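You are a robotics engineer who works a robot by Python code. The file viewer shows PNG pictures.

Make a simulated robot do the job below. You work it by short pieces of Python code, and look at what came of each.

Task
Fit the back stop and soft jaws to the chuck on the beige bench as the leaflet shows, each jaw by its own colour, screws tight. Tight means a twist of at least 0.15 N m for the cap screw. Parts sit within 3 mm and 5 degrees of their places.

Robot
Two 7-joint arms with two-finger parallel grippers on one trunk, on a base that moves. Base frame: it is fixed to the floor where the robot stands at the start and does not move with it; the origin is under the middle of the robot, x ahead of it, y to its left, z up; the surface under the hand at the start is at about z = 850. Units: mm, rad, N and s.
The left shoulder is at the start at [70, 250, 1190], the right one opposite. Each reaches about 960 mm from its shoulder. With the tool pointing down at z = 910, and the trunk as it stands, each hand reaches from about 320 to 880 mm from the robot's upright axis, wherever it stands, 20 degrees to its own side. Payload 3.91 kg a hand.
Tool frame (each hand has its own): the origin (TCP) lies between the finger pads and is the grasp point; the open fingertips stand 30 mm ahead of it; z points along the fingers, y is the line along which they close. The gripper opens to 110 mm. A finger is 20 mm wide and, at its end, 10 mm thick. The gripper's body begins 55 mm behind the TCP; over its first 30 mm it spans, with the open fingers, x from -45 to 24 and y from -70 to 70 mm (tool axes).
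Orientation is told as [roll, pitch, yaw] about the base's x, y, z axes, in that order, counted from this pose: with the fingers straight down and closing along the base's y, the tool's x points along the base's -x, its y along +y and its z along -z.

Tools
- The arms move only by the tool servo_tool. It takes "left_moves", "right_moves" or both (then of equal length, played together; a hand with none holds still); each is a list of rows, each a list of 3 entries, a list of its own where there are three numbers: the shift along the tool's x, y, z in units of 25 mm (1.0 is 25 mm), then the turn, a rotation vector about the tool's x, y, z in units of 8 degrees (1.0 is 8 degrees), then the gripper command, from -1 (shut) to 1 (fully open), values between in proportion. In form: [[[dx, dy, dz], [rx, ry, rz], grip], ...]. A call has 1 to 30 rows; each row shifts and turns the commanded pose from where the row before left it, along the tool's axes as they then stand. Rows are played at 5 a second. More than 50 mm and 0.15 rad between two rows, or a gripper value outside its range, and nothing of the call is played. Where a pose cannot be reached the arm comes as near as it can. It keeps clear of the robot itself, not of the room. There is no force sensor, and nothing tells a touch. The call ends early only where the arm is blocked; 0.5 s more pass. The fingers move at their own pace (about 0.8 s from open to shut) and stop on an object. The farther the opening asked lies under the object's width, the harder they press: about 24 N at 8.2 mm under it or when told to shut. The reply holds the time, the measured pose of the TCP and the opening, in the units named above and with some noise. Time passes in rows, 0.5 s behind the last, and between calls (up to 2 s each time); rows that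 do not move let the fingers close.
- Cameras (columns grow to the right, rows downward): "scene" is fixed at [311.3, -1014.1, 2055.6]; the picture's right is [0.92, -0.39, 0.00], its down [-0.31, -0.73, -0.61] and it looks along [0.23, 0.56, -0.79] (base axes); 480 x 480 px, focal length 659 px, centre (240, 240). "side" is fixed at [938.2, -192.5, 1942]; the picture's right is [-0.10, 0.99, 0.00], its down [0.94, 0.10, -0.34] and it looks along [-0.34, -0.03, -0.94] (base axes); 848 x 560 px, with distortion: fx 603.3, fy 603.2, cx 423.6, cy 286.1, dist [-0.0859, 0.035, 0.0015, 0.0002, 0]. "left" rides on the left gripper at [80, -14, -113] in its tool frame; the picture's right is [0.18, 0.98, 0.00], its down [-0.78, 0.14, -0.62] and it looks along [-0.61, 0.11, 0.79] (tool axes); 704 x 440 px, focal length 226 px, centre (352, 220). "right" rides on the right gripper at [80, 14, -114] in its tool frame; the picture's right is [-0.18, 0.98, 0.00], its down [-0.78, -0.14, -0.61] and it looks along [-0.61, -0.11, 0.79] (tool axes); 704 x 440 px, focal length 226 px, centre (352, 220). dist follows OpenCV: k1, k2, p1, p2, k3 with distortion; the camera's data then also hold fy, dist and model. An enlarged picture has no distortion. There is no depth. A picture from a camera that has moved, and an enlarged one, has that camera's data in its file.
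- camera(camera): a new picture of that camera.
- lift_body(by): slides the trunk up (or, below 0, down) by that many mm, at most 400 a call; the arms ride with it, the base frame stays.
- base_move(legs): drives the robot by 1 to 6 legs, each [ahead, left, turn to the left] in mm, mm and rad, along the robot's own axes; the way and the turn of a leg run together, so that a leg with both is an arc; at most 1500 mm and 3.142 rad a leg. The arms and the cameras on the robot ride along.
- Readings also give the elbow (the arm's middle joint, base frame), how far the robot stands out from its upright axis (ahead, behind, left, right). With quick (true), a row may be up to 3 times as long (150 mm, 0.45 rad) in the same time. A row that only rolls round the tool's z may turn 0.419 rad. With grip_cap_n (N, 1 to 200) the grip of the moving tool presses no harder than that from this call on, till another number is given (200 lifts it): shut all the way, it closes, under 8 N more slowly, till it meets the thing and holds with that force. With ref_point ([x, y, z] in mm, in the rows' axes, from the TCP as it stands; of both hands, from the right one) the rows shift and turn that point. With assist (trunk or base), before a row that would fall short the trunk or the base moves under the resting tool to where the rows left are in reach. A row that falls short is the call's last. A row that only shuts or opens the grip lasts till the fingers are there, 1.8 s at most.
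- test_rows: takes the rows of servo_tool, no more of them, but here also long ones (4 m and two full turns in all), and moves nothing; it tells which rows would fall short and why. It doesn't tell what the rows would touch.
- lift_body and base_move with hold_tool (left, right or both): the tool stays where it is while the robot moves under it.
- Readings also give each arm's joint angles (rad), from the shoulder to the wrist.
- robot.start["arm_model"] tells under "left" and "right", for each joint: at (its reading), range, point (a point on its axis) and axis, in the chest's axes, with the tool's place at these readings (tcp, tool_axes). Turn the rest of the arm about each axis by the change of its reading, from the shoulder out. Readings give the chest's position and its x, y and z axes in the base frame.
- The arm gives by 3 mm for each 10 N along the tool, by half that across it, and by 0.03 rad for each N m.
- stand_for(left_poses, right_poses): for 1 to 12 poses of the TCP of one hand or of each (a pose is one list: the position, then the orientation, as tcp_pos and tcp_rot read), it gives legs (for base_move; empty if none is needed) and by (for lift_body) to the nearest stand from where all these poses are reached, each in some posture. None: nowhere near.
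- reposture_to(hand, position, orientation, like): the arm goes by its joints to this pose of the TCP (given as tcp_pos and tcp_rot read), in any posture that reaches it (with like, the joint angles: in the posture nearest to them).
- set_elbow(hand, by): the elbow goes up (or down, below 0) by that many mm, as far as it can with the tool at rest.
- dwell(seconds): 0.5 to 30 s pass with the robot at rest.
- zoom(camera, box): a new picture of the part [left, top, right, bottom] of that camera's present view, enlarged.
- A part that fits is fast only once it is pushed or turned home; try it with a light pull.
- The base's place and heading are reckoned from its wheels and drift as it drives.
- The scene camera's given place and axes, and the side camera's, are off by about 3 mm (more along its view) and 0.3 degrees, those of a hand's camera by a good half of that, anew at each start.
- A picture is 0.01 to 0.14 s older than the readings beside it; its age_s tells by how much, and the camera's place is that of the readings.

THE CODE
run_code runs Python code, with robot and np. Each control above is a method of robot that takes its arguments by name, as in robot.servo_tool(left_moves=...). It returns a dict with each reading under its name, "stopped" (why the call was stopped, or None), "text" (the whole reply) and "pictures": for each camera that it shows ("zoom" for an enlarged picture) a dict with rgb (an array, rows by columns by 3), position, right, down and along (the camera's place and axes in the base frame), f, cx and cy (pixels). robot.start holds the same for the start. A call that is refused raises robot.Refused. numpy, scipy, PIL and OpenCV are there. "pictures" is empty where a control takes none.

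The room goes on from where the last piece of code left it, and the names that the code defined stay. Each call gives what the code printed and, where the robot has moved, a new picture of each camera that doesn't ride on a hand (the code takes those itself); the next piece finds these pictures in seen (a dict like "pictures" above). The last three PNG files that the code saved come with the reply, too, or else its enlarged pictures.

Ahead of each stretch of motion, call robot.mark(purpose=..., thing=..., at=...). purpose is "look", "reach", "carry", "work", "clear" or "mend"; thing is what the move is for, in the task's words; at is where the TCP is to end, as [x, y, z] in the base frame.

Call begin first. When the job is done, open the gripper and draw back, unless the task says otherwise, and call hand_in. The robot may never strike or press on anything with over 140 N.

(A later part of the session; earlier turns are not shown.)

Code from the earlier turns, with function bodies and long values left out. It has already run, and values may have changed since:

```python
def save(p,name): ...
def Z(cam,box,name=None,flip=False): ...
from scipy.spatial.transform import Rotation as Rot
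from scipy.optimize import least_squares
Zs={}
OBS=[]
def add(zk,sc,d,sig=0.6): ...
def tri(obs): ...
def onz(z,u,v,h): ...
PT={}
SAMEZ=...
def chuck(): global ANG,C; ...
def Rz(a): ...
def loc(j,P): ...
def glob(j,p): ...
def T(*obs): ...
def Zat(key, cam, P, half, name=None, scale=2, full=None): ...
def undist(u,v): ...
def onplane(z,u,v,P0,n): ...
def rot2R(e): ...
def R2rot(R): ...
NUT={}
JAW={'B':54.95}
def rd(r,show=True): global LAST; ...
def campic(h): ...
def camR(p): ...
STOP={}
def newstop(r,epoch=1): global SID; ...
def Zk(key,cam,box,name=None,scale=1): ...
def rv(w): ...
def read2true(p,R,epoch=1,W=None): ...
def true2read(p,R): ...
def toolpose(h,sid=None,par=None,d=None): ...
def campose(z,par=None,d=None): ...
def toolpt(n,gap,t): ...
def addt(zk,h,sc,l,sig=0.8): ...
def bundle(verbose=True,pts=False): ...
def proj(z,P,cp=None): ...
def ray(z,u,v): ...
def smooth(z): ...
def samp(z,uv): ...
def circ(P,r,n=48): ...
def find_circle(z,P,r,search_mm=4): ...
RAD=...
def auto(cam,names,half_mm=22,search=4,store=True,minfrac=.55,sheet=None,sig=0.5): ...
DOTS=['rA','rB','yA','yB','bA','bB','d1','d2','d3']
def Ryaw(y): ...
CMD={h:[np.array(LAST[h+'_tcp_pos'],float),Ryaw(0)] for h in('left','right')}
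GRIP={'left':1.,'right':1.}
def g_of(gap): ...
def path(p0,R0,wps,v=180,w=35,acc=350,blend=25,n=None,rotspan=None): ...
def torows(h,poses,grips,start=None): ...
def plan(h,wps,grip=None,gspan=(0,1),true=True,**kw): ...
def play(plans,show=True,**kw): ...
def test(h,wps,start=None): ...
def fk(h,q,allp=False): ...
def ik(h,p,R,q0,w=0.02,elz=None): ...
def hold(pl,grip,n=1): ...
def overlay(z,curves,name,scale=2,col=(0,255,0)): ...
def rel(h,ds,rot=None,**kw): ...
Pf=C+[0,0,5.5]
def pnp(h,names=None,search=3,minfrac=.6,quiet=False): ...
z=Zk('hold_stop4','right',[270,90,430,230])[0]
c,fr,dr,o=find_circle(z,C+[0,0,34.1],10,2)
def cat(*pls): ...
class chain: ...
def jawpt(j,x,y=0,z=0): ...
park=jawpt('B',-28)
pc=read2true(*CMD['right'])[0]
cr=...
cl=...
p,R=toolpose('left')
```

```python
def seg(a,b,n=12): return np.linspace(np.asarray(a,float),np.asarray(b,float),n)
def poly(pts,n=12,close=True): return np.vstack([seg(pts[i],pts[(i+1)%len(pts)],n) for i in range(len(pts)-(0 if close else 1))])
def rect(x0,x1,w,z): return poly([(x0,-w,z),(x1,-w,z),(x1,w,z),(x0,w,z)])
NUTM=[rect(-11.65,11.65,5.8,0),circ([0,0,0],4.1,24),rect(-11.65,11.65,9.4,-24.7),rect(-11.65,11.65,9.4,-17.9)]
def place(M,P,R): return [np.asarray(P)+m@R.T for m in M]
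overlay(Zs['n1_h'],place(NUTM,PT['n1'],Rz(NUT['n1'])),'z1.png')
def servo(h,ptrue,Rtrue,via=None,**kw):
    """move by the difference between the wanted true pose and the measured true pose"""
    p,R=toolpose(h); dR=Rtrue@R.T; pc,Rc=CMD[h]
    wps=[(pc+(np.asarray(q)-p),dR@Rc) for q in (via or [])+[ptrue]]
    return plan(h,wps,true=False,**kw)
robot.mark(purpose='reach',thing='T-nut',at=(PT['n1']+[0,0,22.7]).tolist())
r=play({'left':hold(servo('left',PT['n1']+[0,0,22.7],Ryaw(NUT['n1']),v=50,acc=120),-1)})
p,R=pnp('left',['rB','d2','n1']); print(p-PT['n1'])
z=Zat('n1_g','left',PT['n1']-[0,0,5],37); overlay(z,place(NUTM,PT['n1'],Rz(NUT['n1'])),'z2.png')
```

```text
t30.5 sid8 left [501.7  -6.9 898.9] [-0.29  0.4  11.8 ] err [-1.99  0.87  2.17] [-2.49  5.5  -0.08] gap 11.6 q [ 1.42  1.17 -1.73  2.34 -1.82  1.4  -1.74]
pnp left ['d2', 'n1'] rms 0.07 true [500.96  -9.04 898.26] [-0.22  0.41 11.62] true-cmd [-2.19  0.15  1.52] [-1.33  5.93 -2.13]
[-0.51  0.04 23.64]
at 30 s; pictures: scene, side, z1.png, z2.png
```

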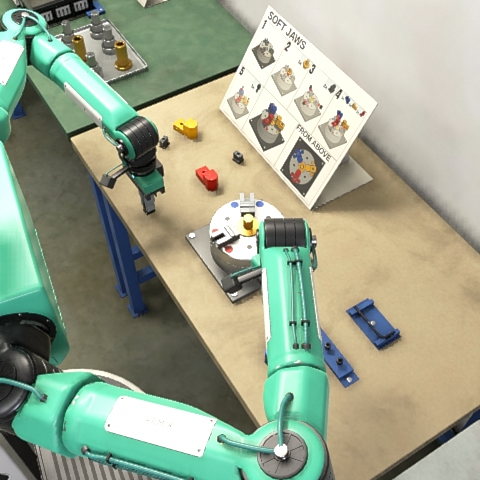

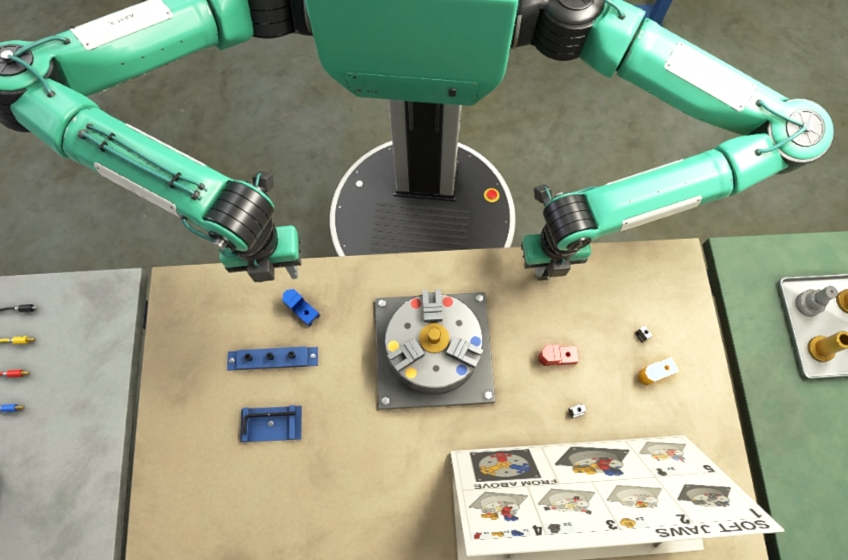

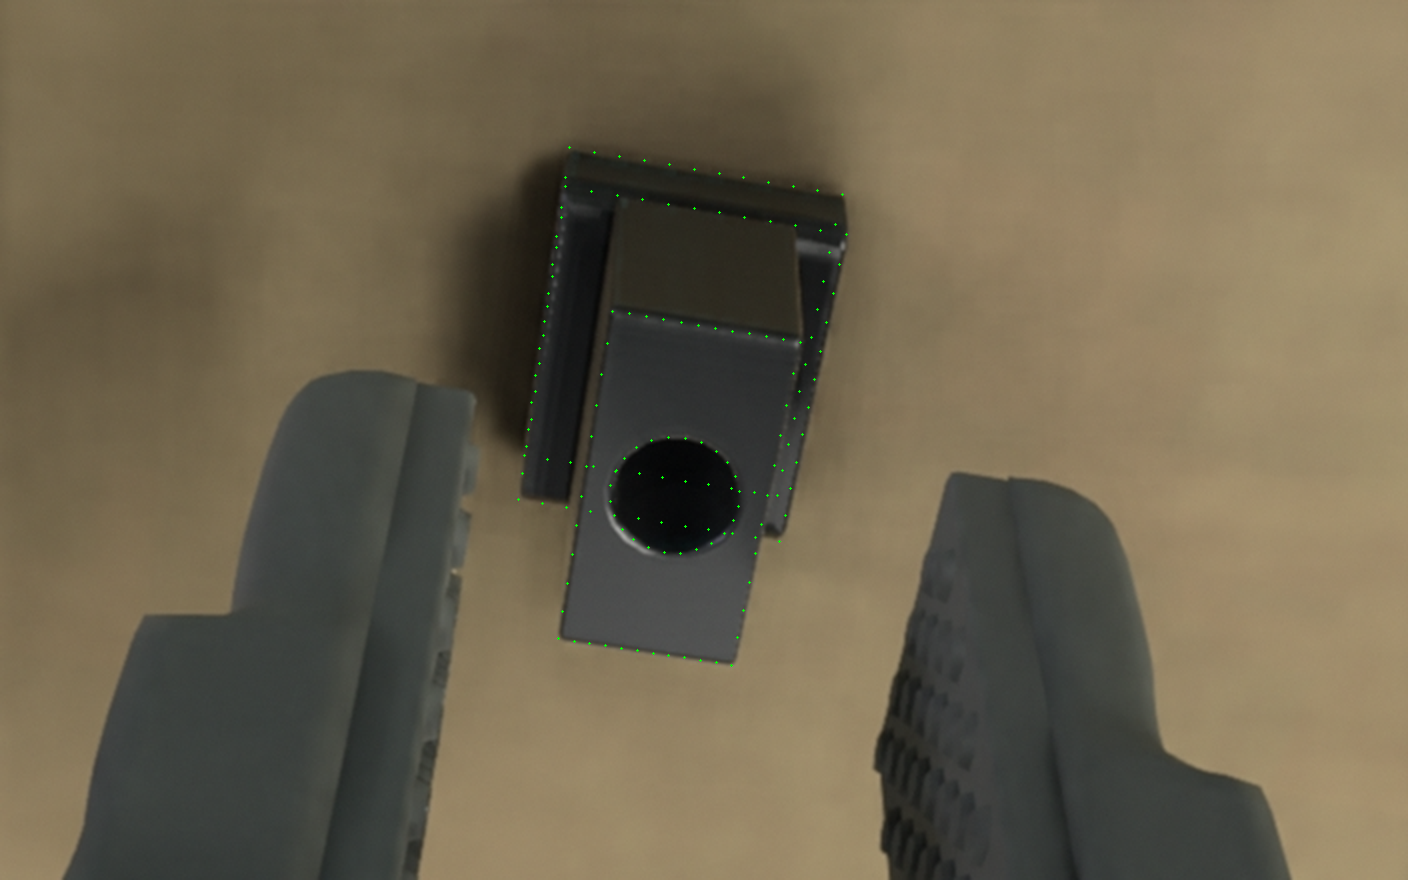

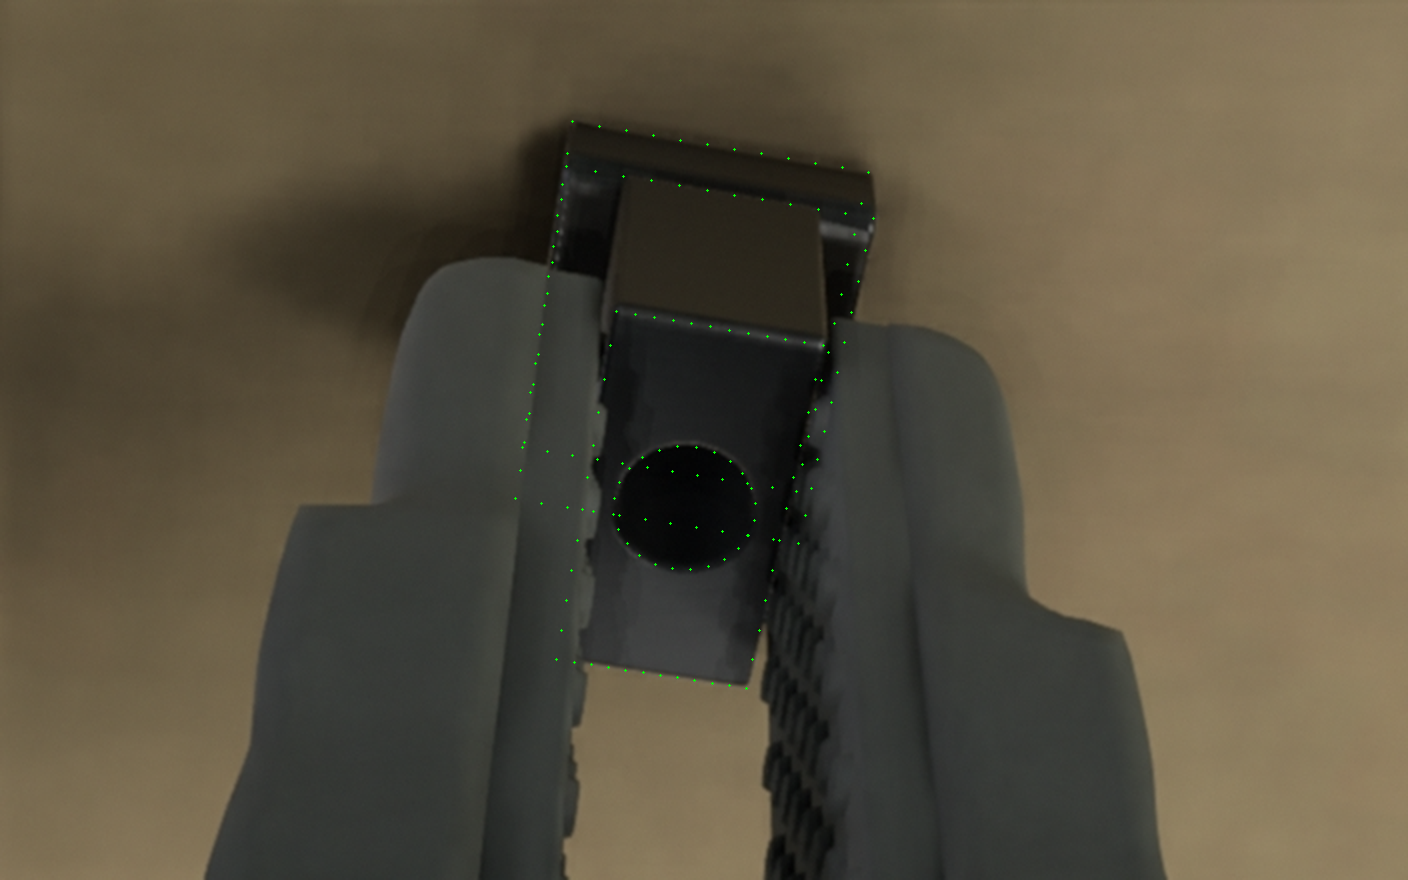

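```python
def inhand(h,P,Ro):
    p,R=toolpose(h); return R.T@(np.asarray(P)-p),R.T@Ro
def toolfor(H,P,Ro):
    R=Ro@H[1].T; return np.asarray(P)-R@H[0],R
def objpose(h,H):
    p,R=toolpose(h); return p+R@H[0],R@H[1]
def retire(n):
    RAD.pop(n,None)
Hn=inhand('left',PT['n1'],Rz(NUT['n1'])); print(Hn[0])
ZN=26.6
tp,tR=toolfor(Hn,glob('R',[102,0,ZN]),Rz(ANG['R']-180))
p0=toolpose('left')[0]
robot.mark(purpose='carry',thing='T-nut',at=toolfor(Hn,glob('R',[71.5,0,ZN]),Rz(ANG['R']-180))[0].tolist())
r=play({'left':plan('left',[(p0+[0,0,70],Ryaw(NUT['n1'])),(tp+Rz(ANG['R'])@[25,40,18],tR),(tp,tR)],v=170,blend=30)})
p,R=pnp('left'); pnp('right',DOTS+['hB','v1','v2'])
def report(j,h,H,flip):
    P,Ro=objpose(h,H); print('obj in slot frame',loc(j,P),'rot deg',np.degrees(Rot.from_matrix(Rz(ANG[j]+flip).T@Ro).as_rotvec())); return P,Ro
P,Ro=report('R','left',Hn,180)
MJ=[rect(30,84.2,15.7,17.3),seg((59.8,6.35,17.3),(82,6.35,17.3)),seg((59.8,-6.35,17.3),(82,-6.35,17.3)),seg((84.2,-15.7,1.3),(84.2,15.7,1.3)),seg((84.2,-15.7,9.3),(84.2,15.7,9.3))]
z=Zat('a','left',P-[0,0,5],45); overlay(z,place(NUTM,P,Ro)+place(MJ,C,Rz(ANG['R'])),'z1.png')
z=Zat('b','right',P-[0,0,10]+Rz(ANG['R'])@[-10,0,0],30); overlay(z,place(NUTM,P,Ro)+place(MJ,C,Rz(ANG['R'])),'z2.png')
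```

```text
[-0.66 -0.05 23.63]
t33.5 sid9 left [ 569.7 -219.5  982.9] [-0.17  0.29  9.05] err [-1.29  0.22  0.82] [ 1.12 -2.04  1.61] gap 11.6 q [ 1.57  0.53 -1.61  2.06 -1.59  1.53 -1.45]
pnp left ['d1'] rms 0.02 true [ 568.83 -221.41  982.85] [-0.18  0.29  8.98] true-cmd [-1.36 -0.19  0.76] [ 1.05 -2.01  1.47]
pnp right ['rA', 'yA', 'bA', 'bB', 'd1', 'd2', 'd3', 'hB', 'v1', 'v2'] rms 0.17 true [ 612.58 -471.98 1050.05] [ 0.17  0.05 11.74] true-cmd [ 0.52 -0.49  0.05] [ 2.67  1.42 -4.09]
obj in slot frame [103.32  -0.04  27.36] rot deg [ 0.04 -0.12  0.08]
at 34 s; pictures: scene, side, z1.png, z2.png
```

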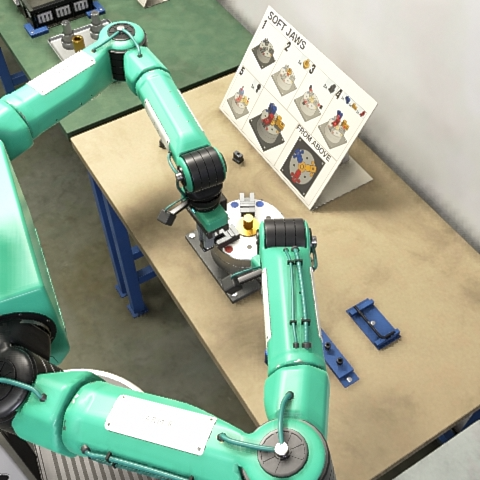

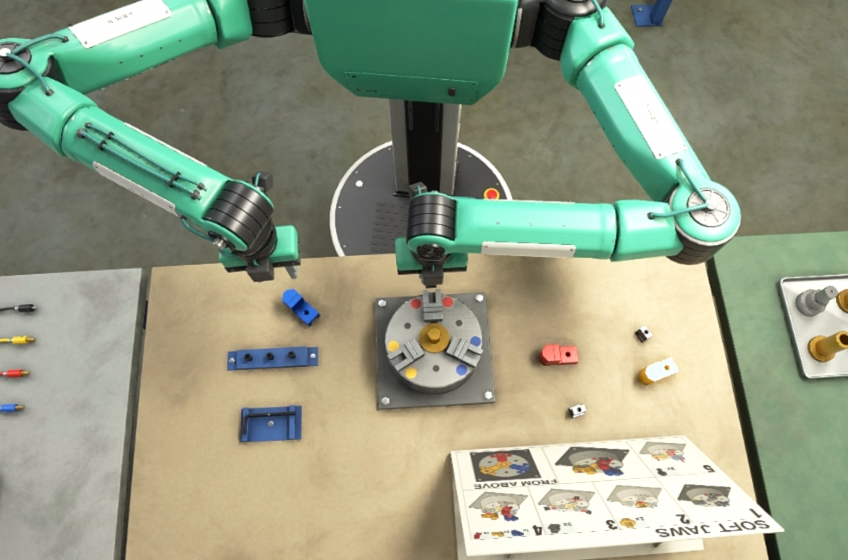

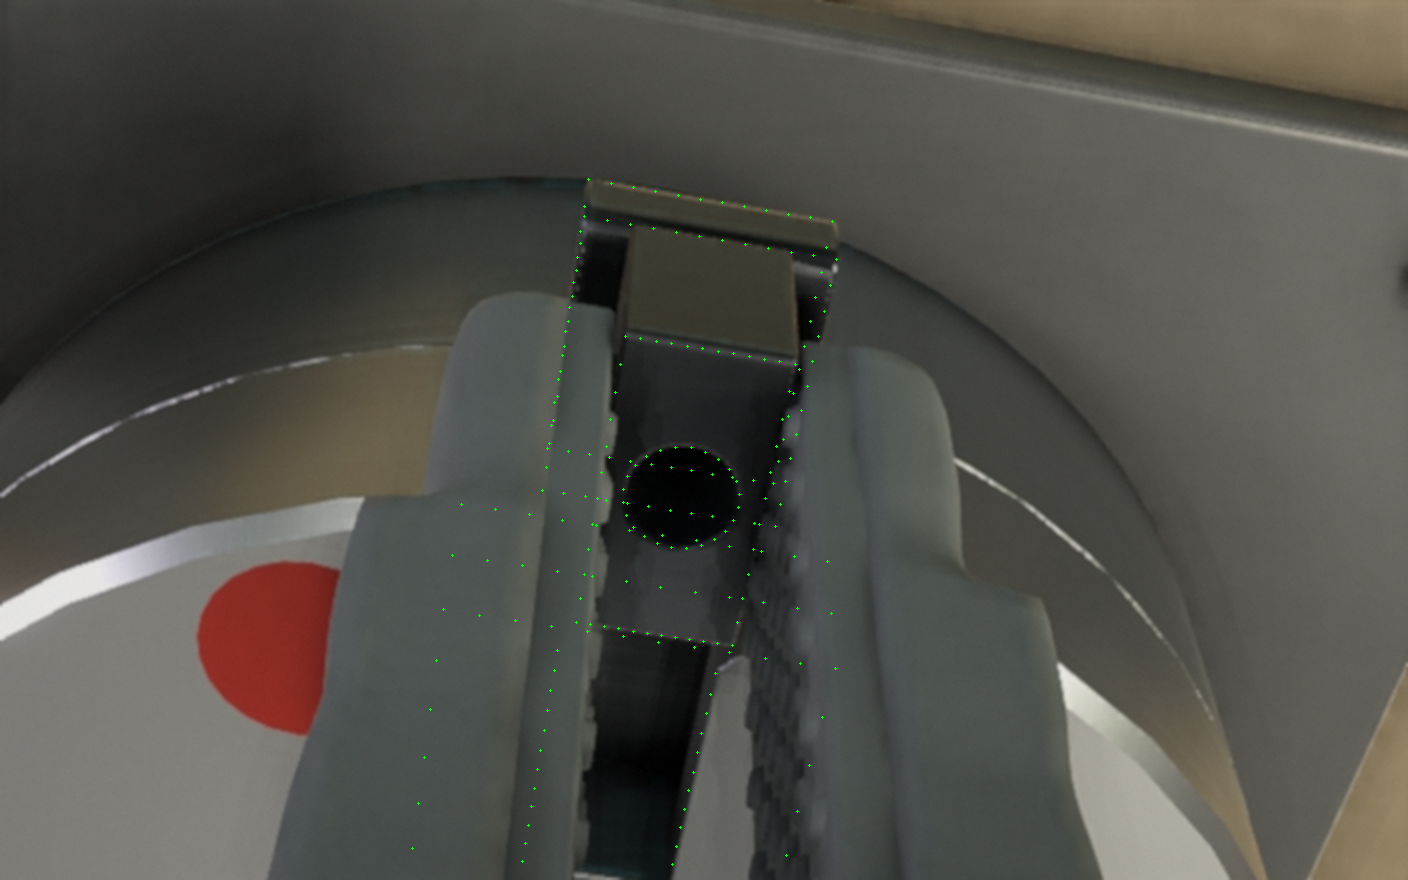

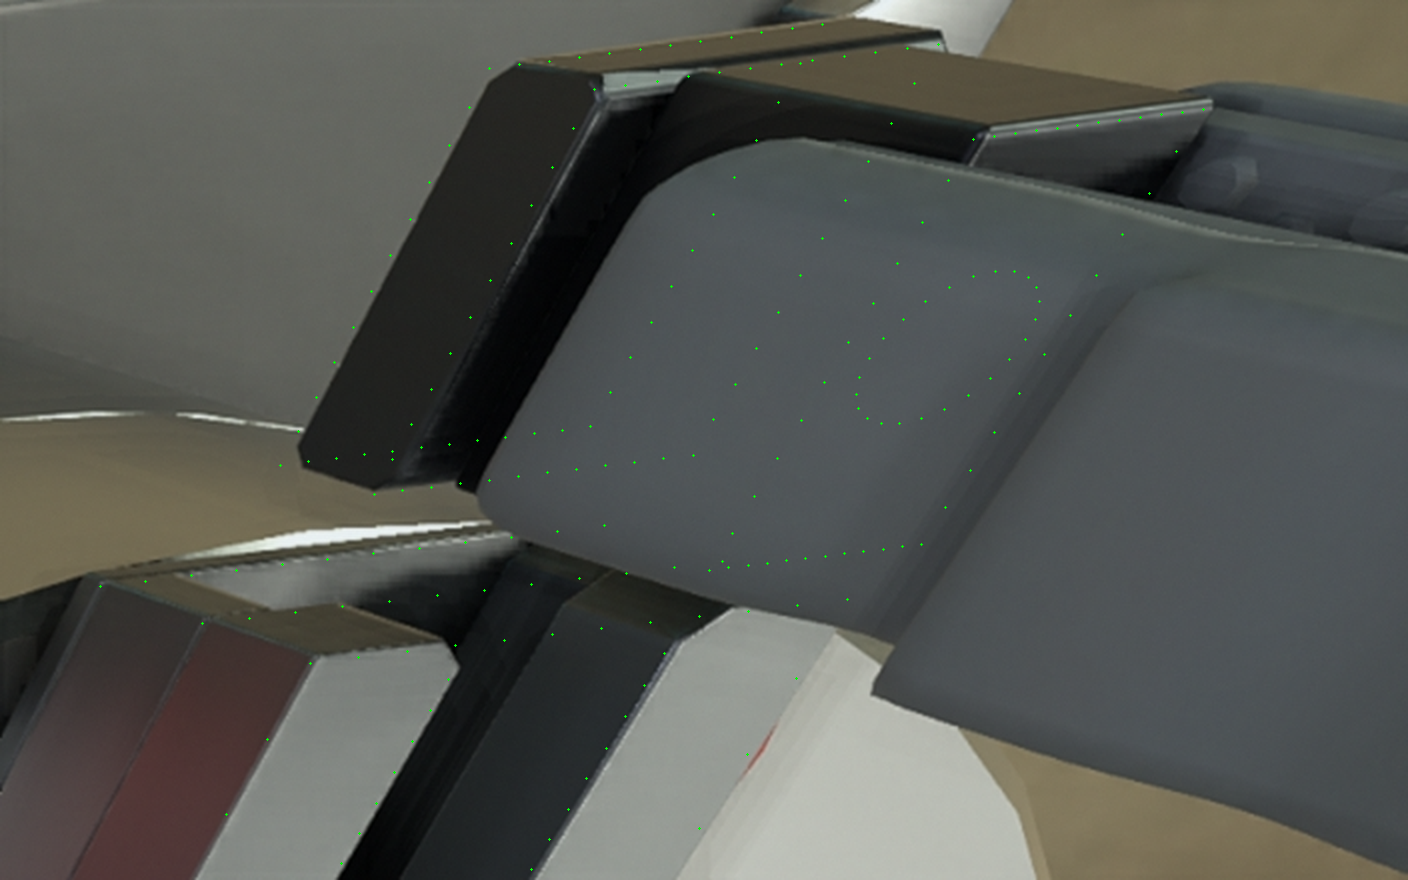

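```python
def slide(j,H,flip,h='left',r_end=70.2,r_via=99):
    Ro=Rz(ANG[j]+flip); t1,tR=toolfor(H,glob(j,[r_via,0,ZN]),Ro); t2,_=toolfor(H,glob(j,[r_end,0,ZN]),Ro)
    return play({h:servo(h,t2,tR,via=[t1],v=22,acc=60,blend=1.5)})
def nutview(j,H,flip,right=True):
    pnp('left',minfrac=.45); P,Ro=report(j,'left',H,flip)
    z=Zat('a','left',P-[0,0,5],50); overlay(z,place(NUTM,P,Ro)+place(MJ,C,Rz(ANG[j])),'z1.png')
    if right:
        pnp('right',DOTS+['hB','v1','v2'],quiet=True)
        z=Zat('b','right',P-[0,0,10],28); overlay(z,place(NUTM,P,Ro)+place(MJ,C,Rz(ANG[j])),'z2.png')
r=slide('R',Hn,180); nutview('R',Hn,180)
```

```text
t35.9 sid10 left [ 601.2 -215.   981.3] [-0.11  0.46  9.  ] err [-2.56 -0.41 -0.02] [ 2.69 -0.93  2.06] gap 11.6 q [ 1.57  0.53 -1.61  1.97 -1.59  1.53 -1.54]
pnp left ['rA', 'rB', 'yA', 'bA', 'd1'] rms 0.14 true [ 600.43 -216.78  982.34] [-0.12  0.42  8.99] true-cmd [-2.54 -0.66  1.02] [ 2.7  -1.63  3.23]
obj in slot frame [71.44  0.28 26.85] rot deg [0.1  0.01 0.1 ]
at 36 s; pictures: scene, side, z1.png, z2.png
```

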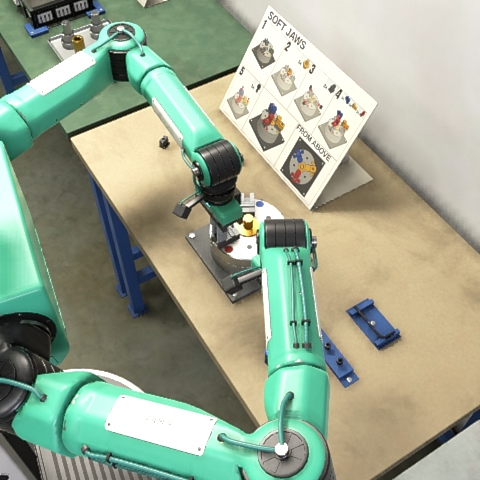

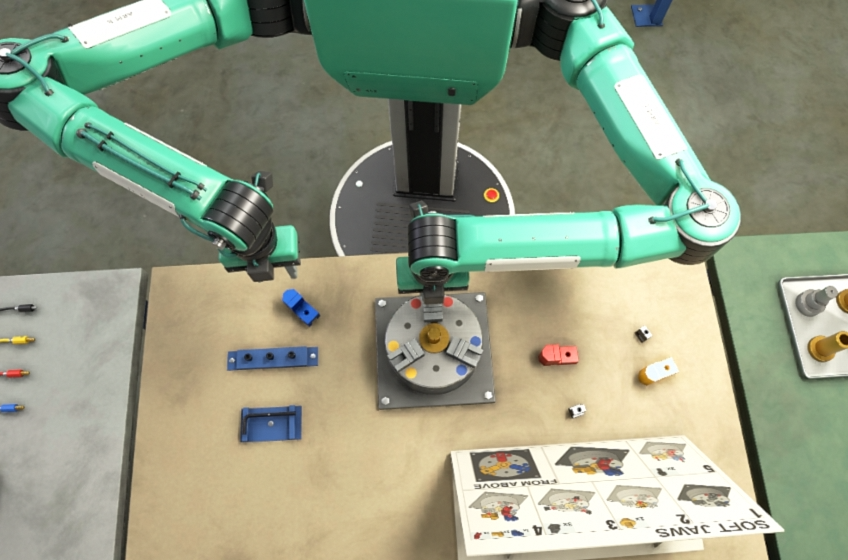

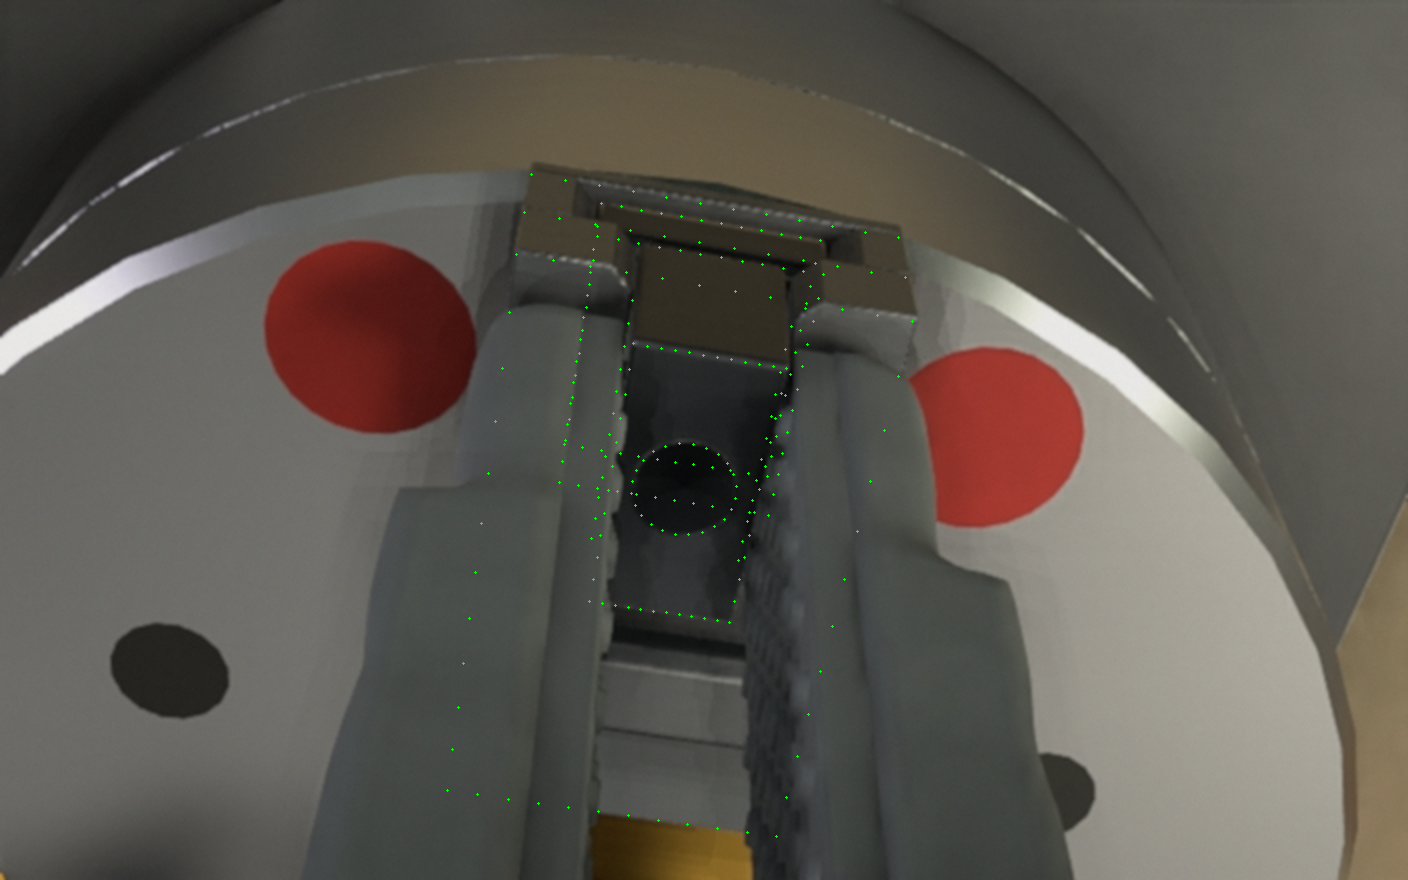

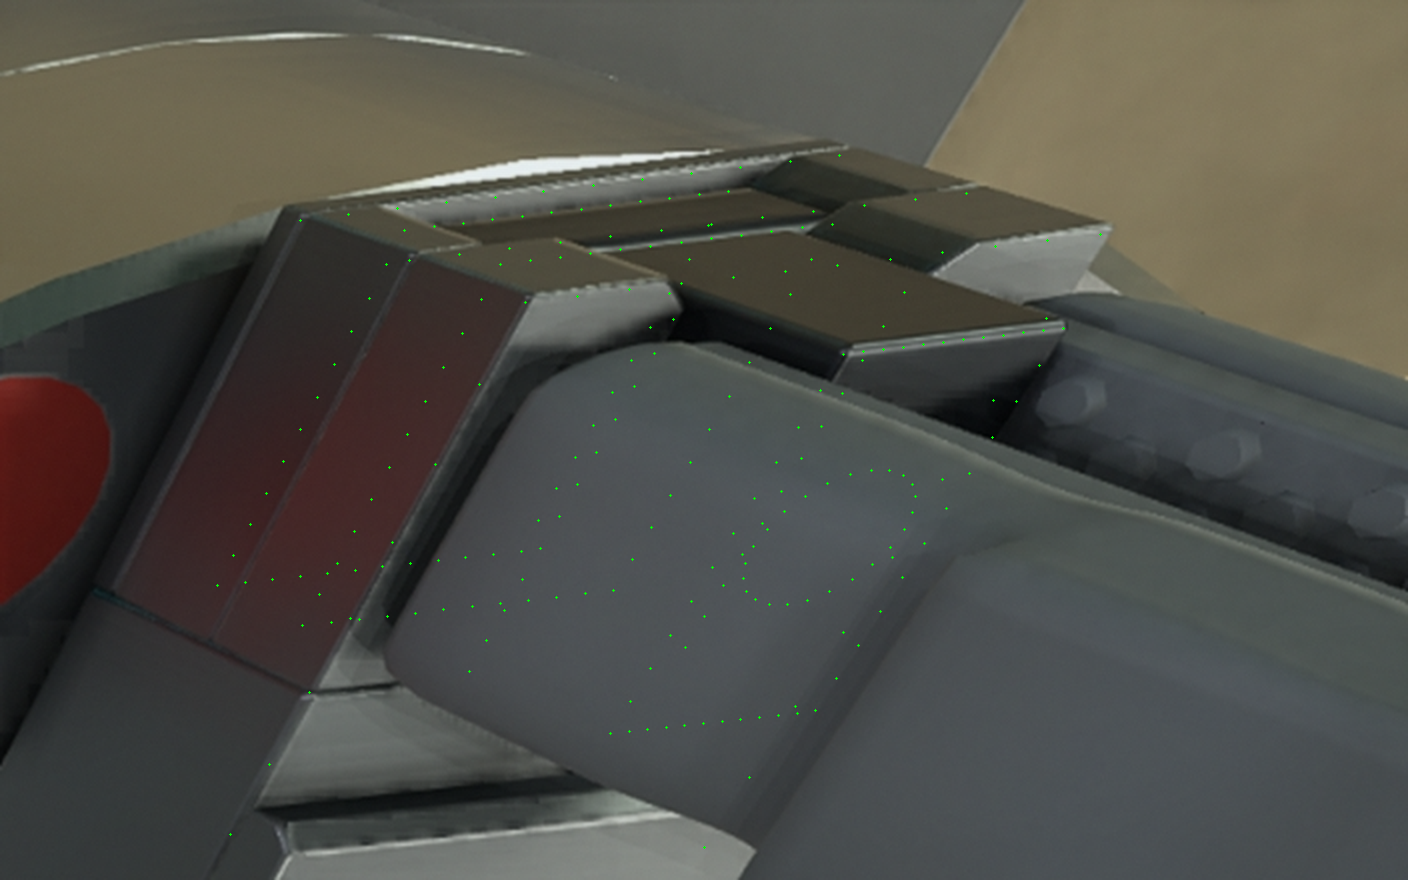

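```python
def leave_to(h,gap,up,wps,v=190,gap2=None,thing=None):
    pc,Rc=read2true(*CMD[h])
    c=chain(h).grip(g_of(gap)).to([(pc+[0,0,up],Rc)]+wps,v=v,blend=30,grip=None if gap2 is None else g_of(gap2),gspan=(.3,.8))
    return c.p()
for g in SAMEZ: pass
n=PT['n2']
robot.mark(purpose='reach',thing='T-nut',at=(n+[0,0,22.7]).tolist())
r=play({'left':leave_to('left',26,60,[(n+[0,-20,110],Ryaw(NUT['n2'])),(n+[0,0,42],Ryaw(NUT['n2']))])})
def nuthover(k):
    p,R=pnp('left',DOTS+[x for x in ['n2','n3','hR','hY'] if x in RAD]); print(p-PT[k])
    z=Zat(k+'_h','left',PT[k]-[0,0,5],37); overlay(z,place(NUTM,PT[k],Rz(NUT[k])),'z1.png')
nuthover('n2')
def nutcheck(j,name='z2.png'):
    z=Zat('tmp','side',glob(j,[71.5,0,26]),14); c,fr,dr,o=find_circle(z,glob(j,[71.5,0,26]),4.1,2); P=onz(z,*c,C[2]+26); print(j,'nut hole',loc(j,P),fr,dr)
    overlay(z,place(NUTM[:2],glob(j,[71.5,0,26]),Rz(ANG[j]))+place(MJ[:3],C,Rz(ANG[j])),name,1.5)
nutcheck('R')
```

```text
t40.5 sid11 left [603.2 185.  917.4] [ 0.06  0.11 37.36] err [-2.31  0.16  0.77] [-0.42  2.2   3.28] gap 26.3 q [ 1.44  1.37 -1.62  1.89 -1.66  1.4  -1.96]
pnp left ['n2', 'n3', 'hY'] rms 0.24 true [602.25 182.72 917.15] [ 0.    0.13 37.26] true-cmd [-2.94 -0.58  0.53] [-1.29  1.81  2.79]
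[-2.94 -0.58 42.53]
R nut hole [71.95  0.22 26.  ] 0.75 0.08588414677727196
at 41 s; pictures: scene, side, z1.png, z2.png
```

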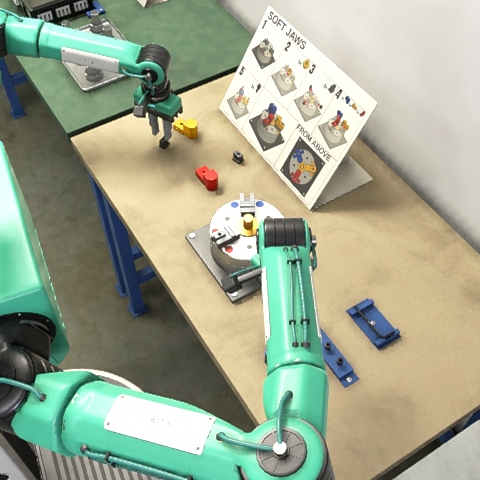

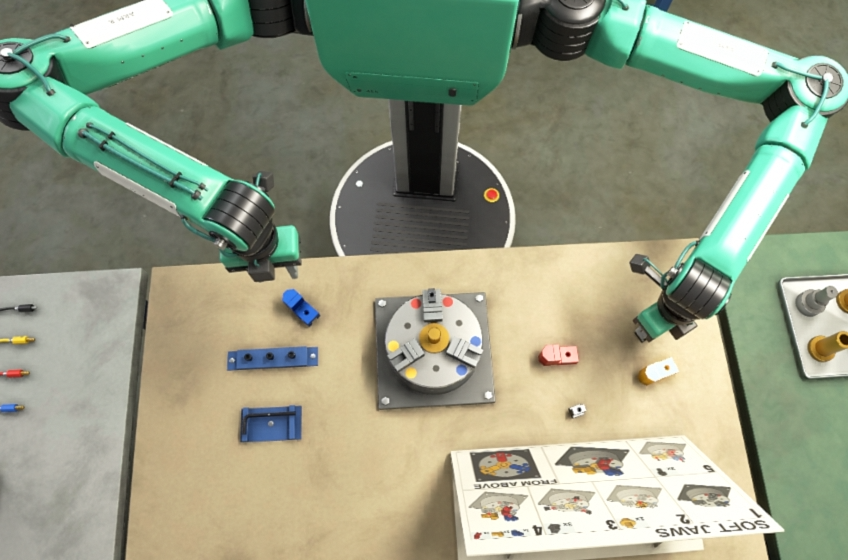

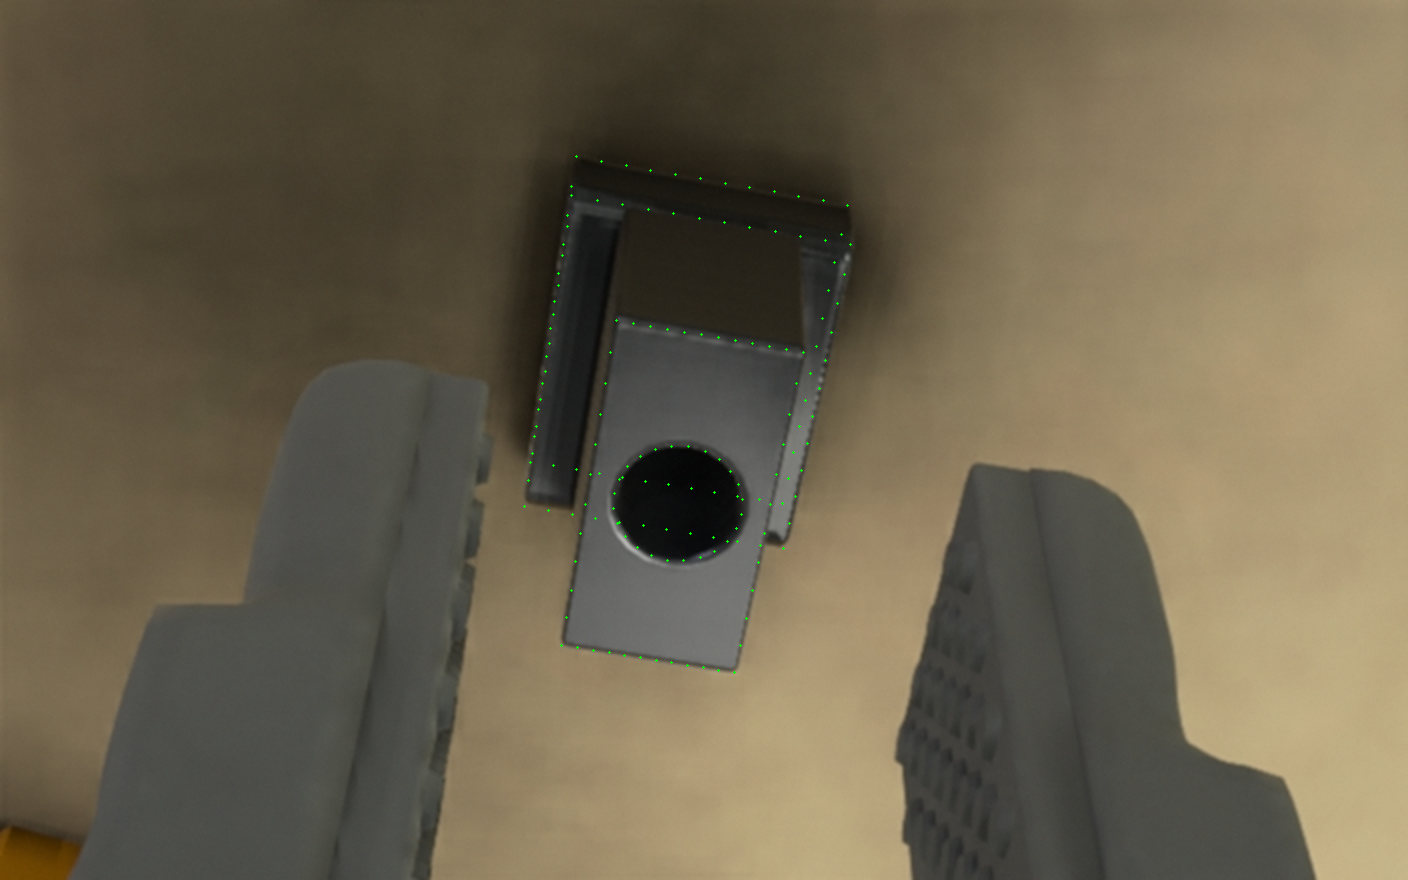

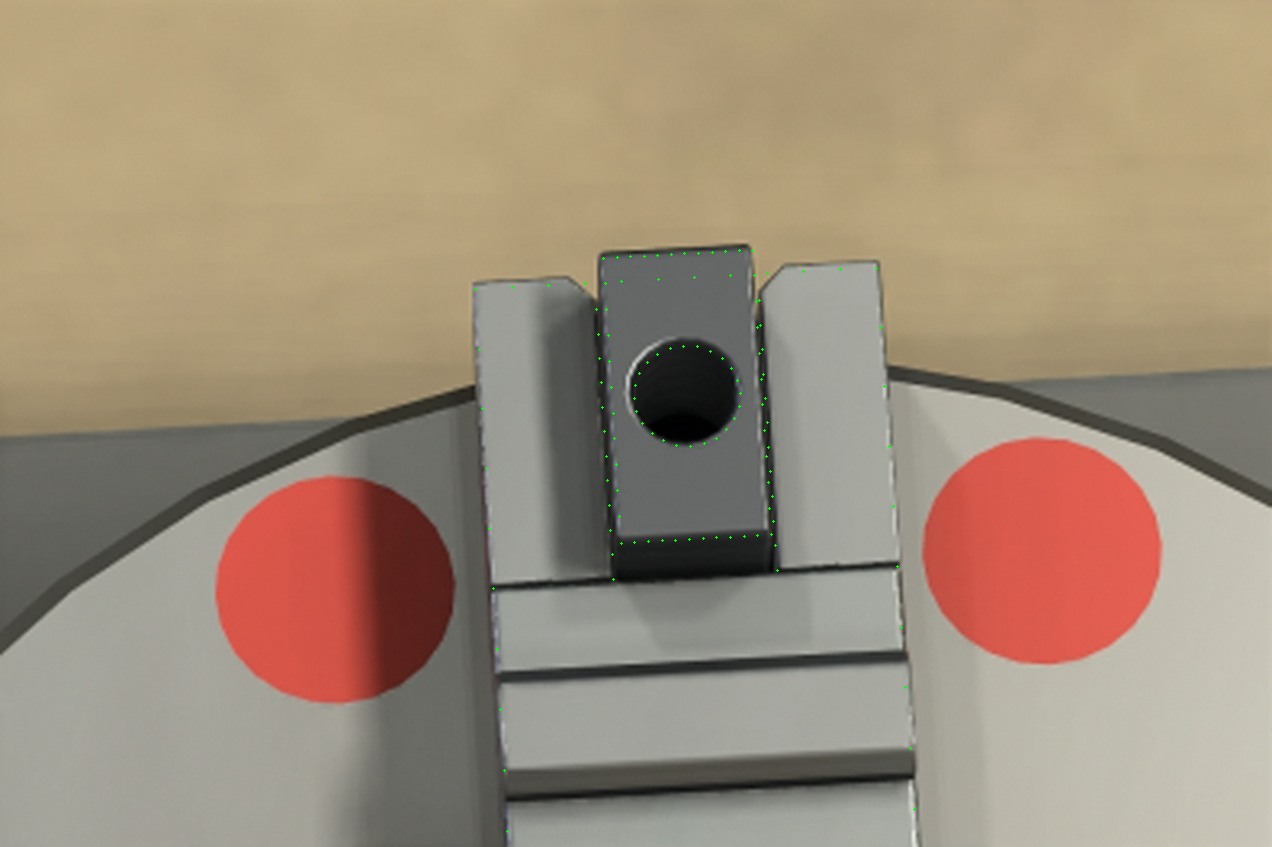

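```python
CMD['left'][0]=CMD['left'][0]+[-2,-.2,.7]; RAD.pop('n1')
def nutgrip(k):
    r=play({'left':hold(servo('left',PT[k]+[0,0,22.7],Ryaw(NUT[k]),v=50,acc=120),-1)})
    p,R=pnp('left',DOTS+[x for x in ['n2','n3','hR','hY'] if x in RAD]); print(p-PT[k])
    H=inhand('left',PT[k],Rz(NUT[k])); print('in hand',H[0]); 
    OBS[:]=[o for o in OBS if not(Zs[o[0]]['sid']==SID and o[1]==k)]; RAD.pop(k); return H
Hn=nutgrip('n2')
assert 10<STOP[SID]['left']['gap']<13
tp,tR=toolfor(Hn,glob('B',[102,0,ZN]),Rz(ANG['B'])); p0,Rp=toolpose('left')
robot.mark(purpose='carry',thing='T-nut',at=toolfor(Hn,glob('B',[71.5,0,ZN]),Rz(ANG['B']))[0].tolist())
r=play({'left':plan('left',[(p0+[0,0,75],Rp),(tp+Rz(ANG['B'])@[40,10,14],tR),(tp,tR)],v=170,blend=30)})
nutview('B',Hn,0)
```

```text
t42.3 sid12 left [605.4 184.6 897.5] [ 0.17 -0.23 37.24] err [-1.05 -0.62  0.  ] [3.52 0.43 4.08] gap 11.5 q [ 1.45  1.35 -1.69  1.87 -1.68  1.35 -1.96]
pnp left ['n2', 'n3'] rms 0.03 true [604.7  182.99 897.53] [ 0.16 -0.23 37.19] true-cmd [-1.44 -0.69  0.04] [3.32 0.22 4.3 ]
[-0.5  -0.31 22.91]
in hand [-0.49 -0.11 22.91]
t46.3 sid13 left [ 709.2 -109.6  981. ] [-0.17 -0.17 69.33] err [ 0.71 -0.52 -0.35] [-3.01 -4.97  3.8 ] gap 11.5 q [ 1.57  0.68 -1.6   1.72 -1.58  1.54 -0.89]
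pnp left ['rB', 'bA', 'bB', 'd2', 'd3'] rms 0.57 true [ 708.69 -111.07  980.79] [-0.08 -0.16 69.21] true-cmd [ 0.86 -0.33 -0.57] [-2.58 -3.36  2.88]
obj in slot frame [101.97  -1.01  26.03] rot deg [-0.23  0.07  0.16]
at 46 s; pictures: scene, side, z1.png, z2.png
```

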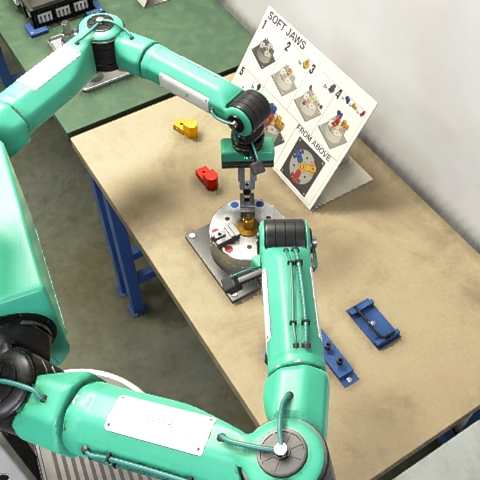

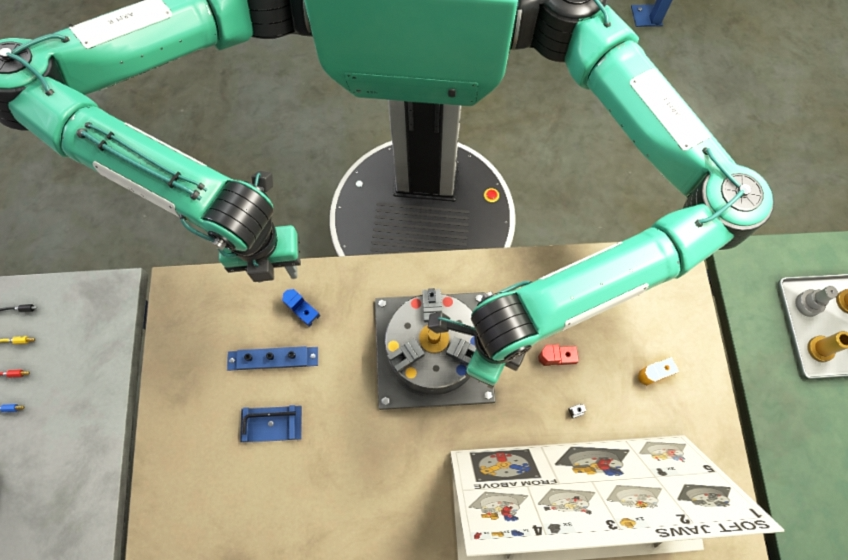

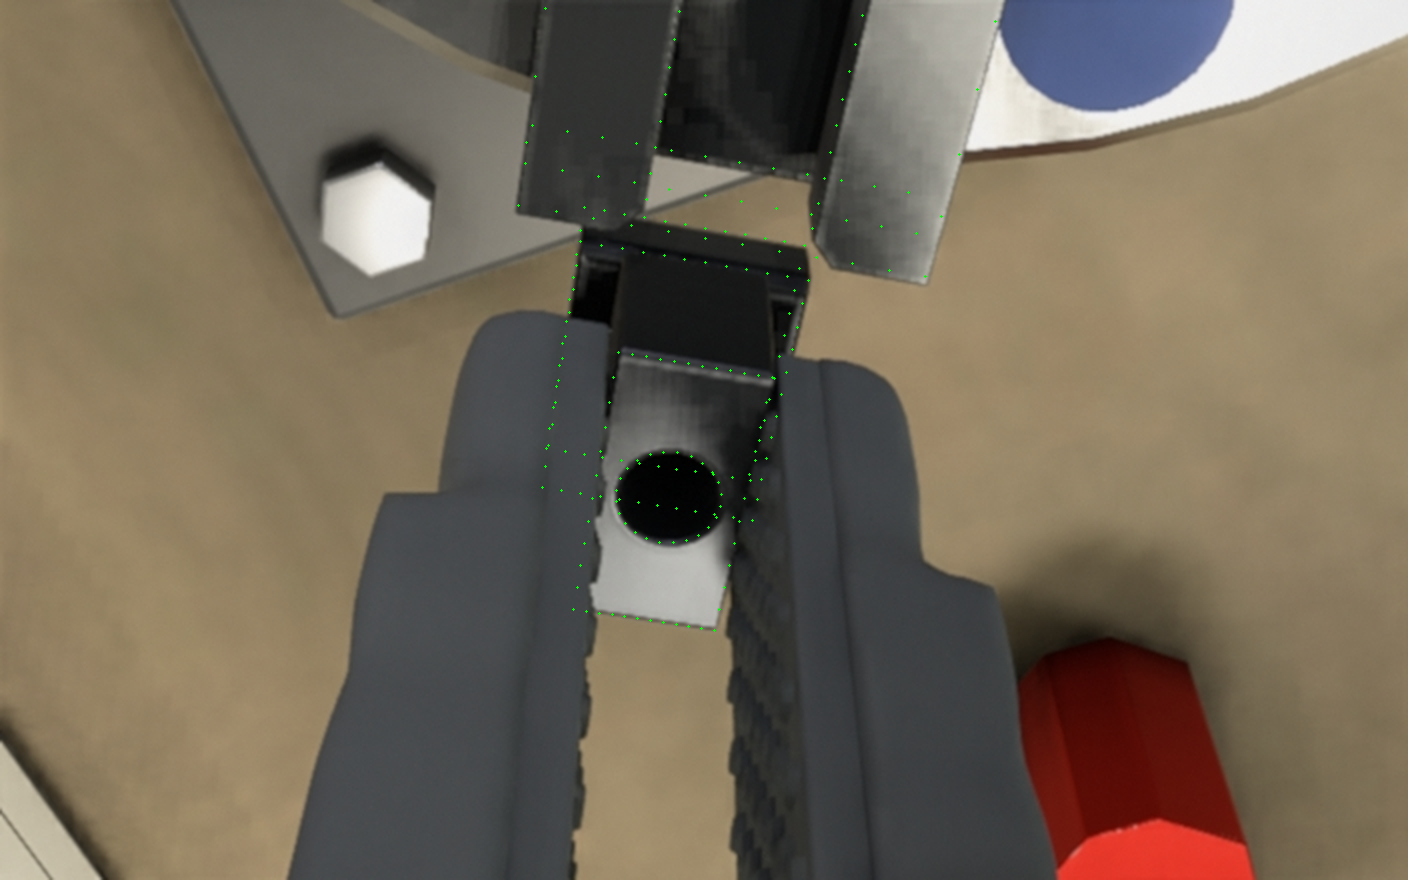

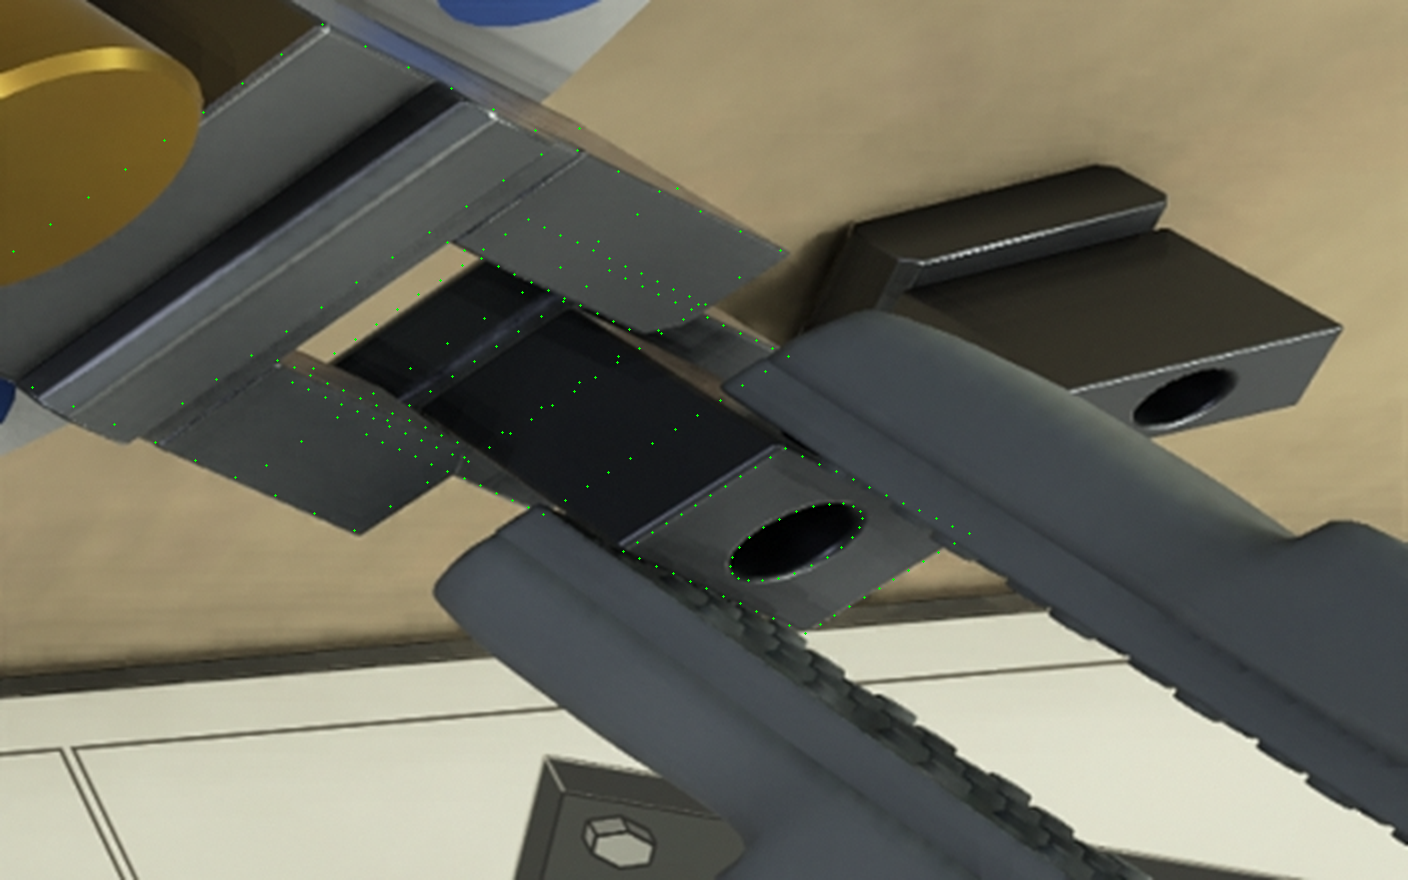

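```python
r=slide('B',Hn,0); nutview('B',Hn,0,right=False)
```

```text
t48.5 sid14 left [ 697.7 -136.7  981.8] [ 0.63 -0.34 69.33] err [ 1.5   1.72 -0.12] [2.21 3.68 6.74] gap 11.5 q [ 1.57  0.63 -1.6   1.74 -1.58  1.55 -0.83]
pnp left ['rB', 'yB', 'bA', 'bB', 'd2', 'd3'] rms 0.48 true [ 697.   -139.04  981.42] [ 0.65 -0.29 69.23] true-cmd [ 1.49  1.03 -0.5 ] [1.41 4.38 6.2 ]
obj in slot frame [71.71  0.14 26.67] rot deg [ 0.5  -0.05  0.19]
at 49 s; pictures: scene, side, z1.png
```

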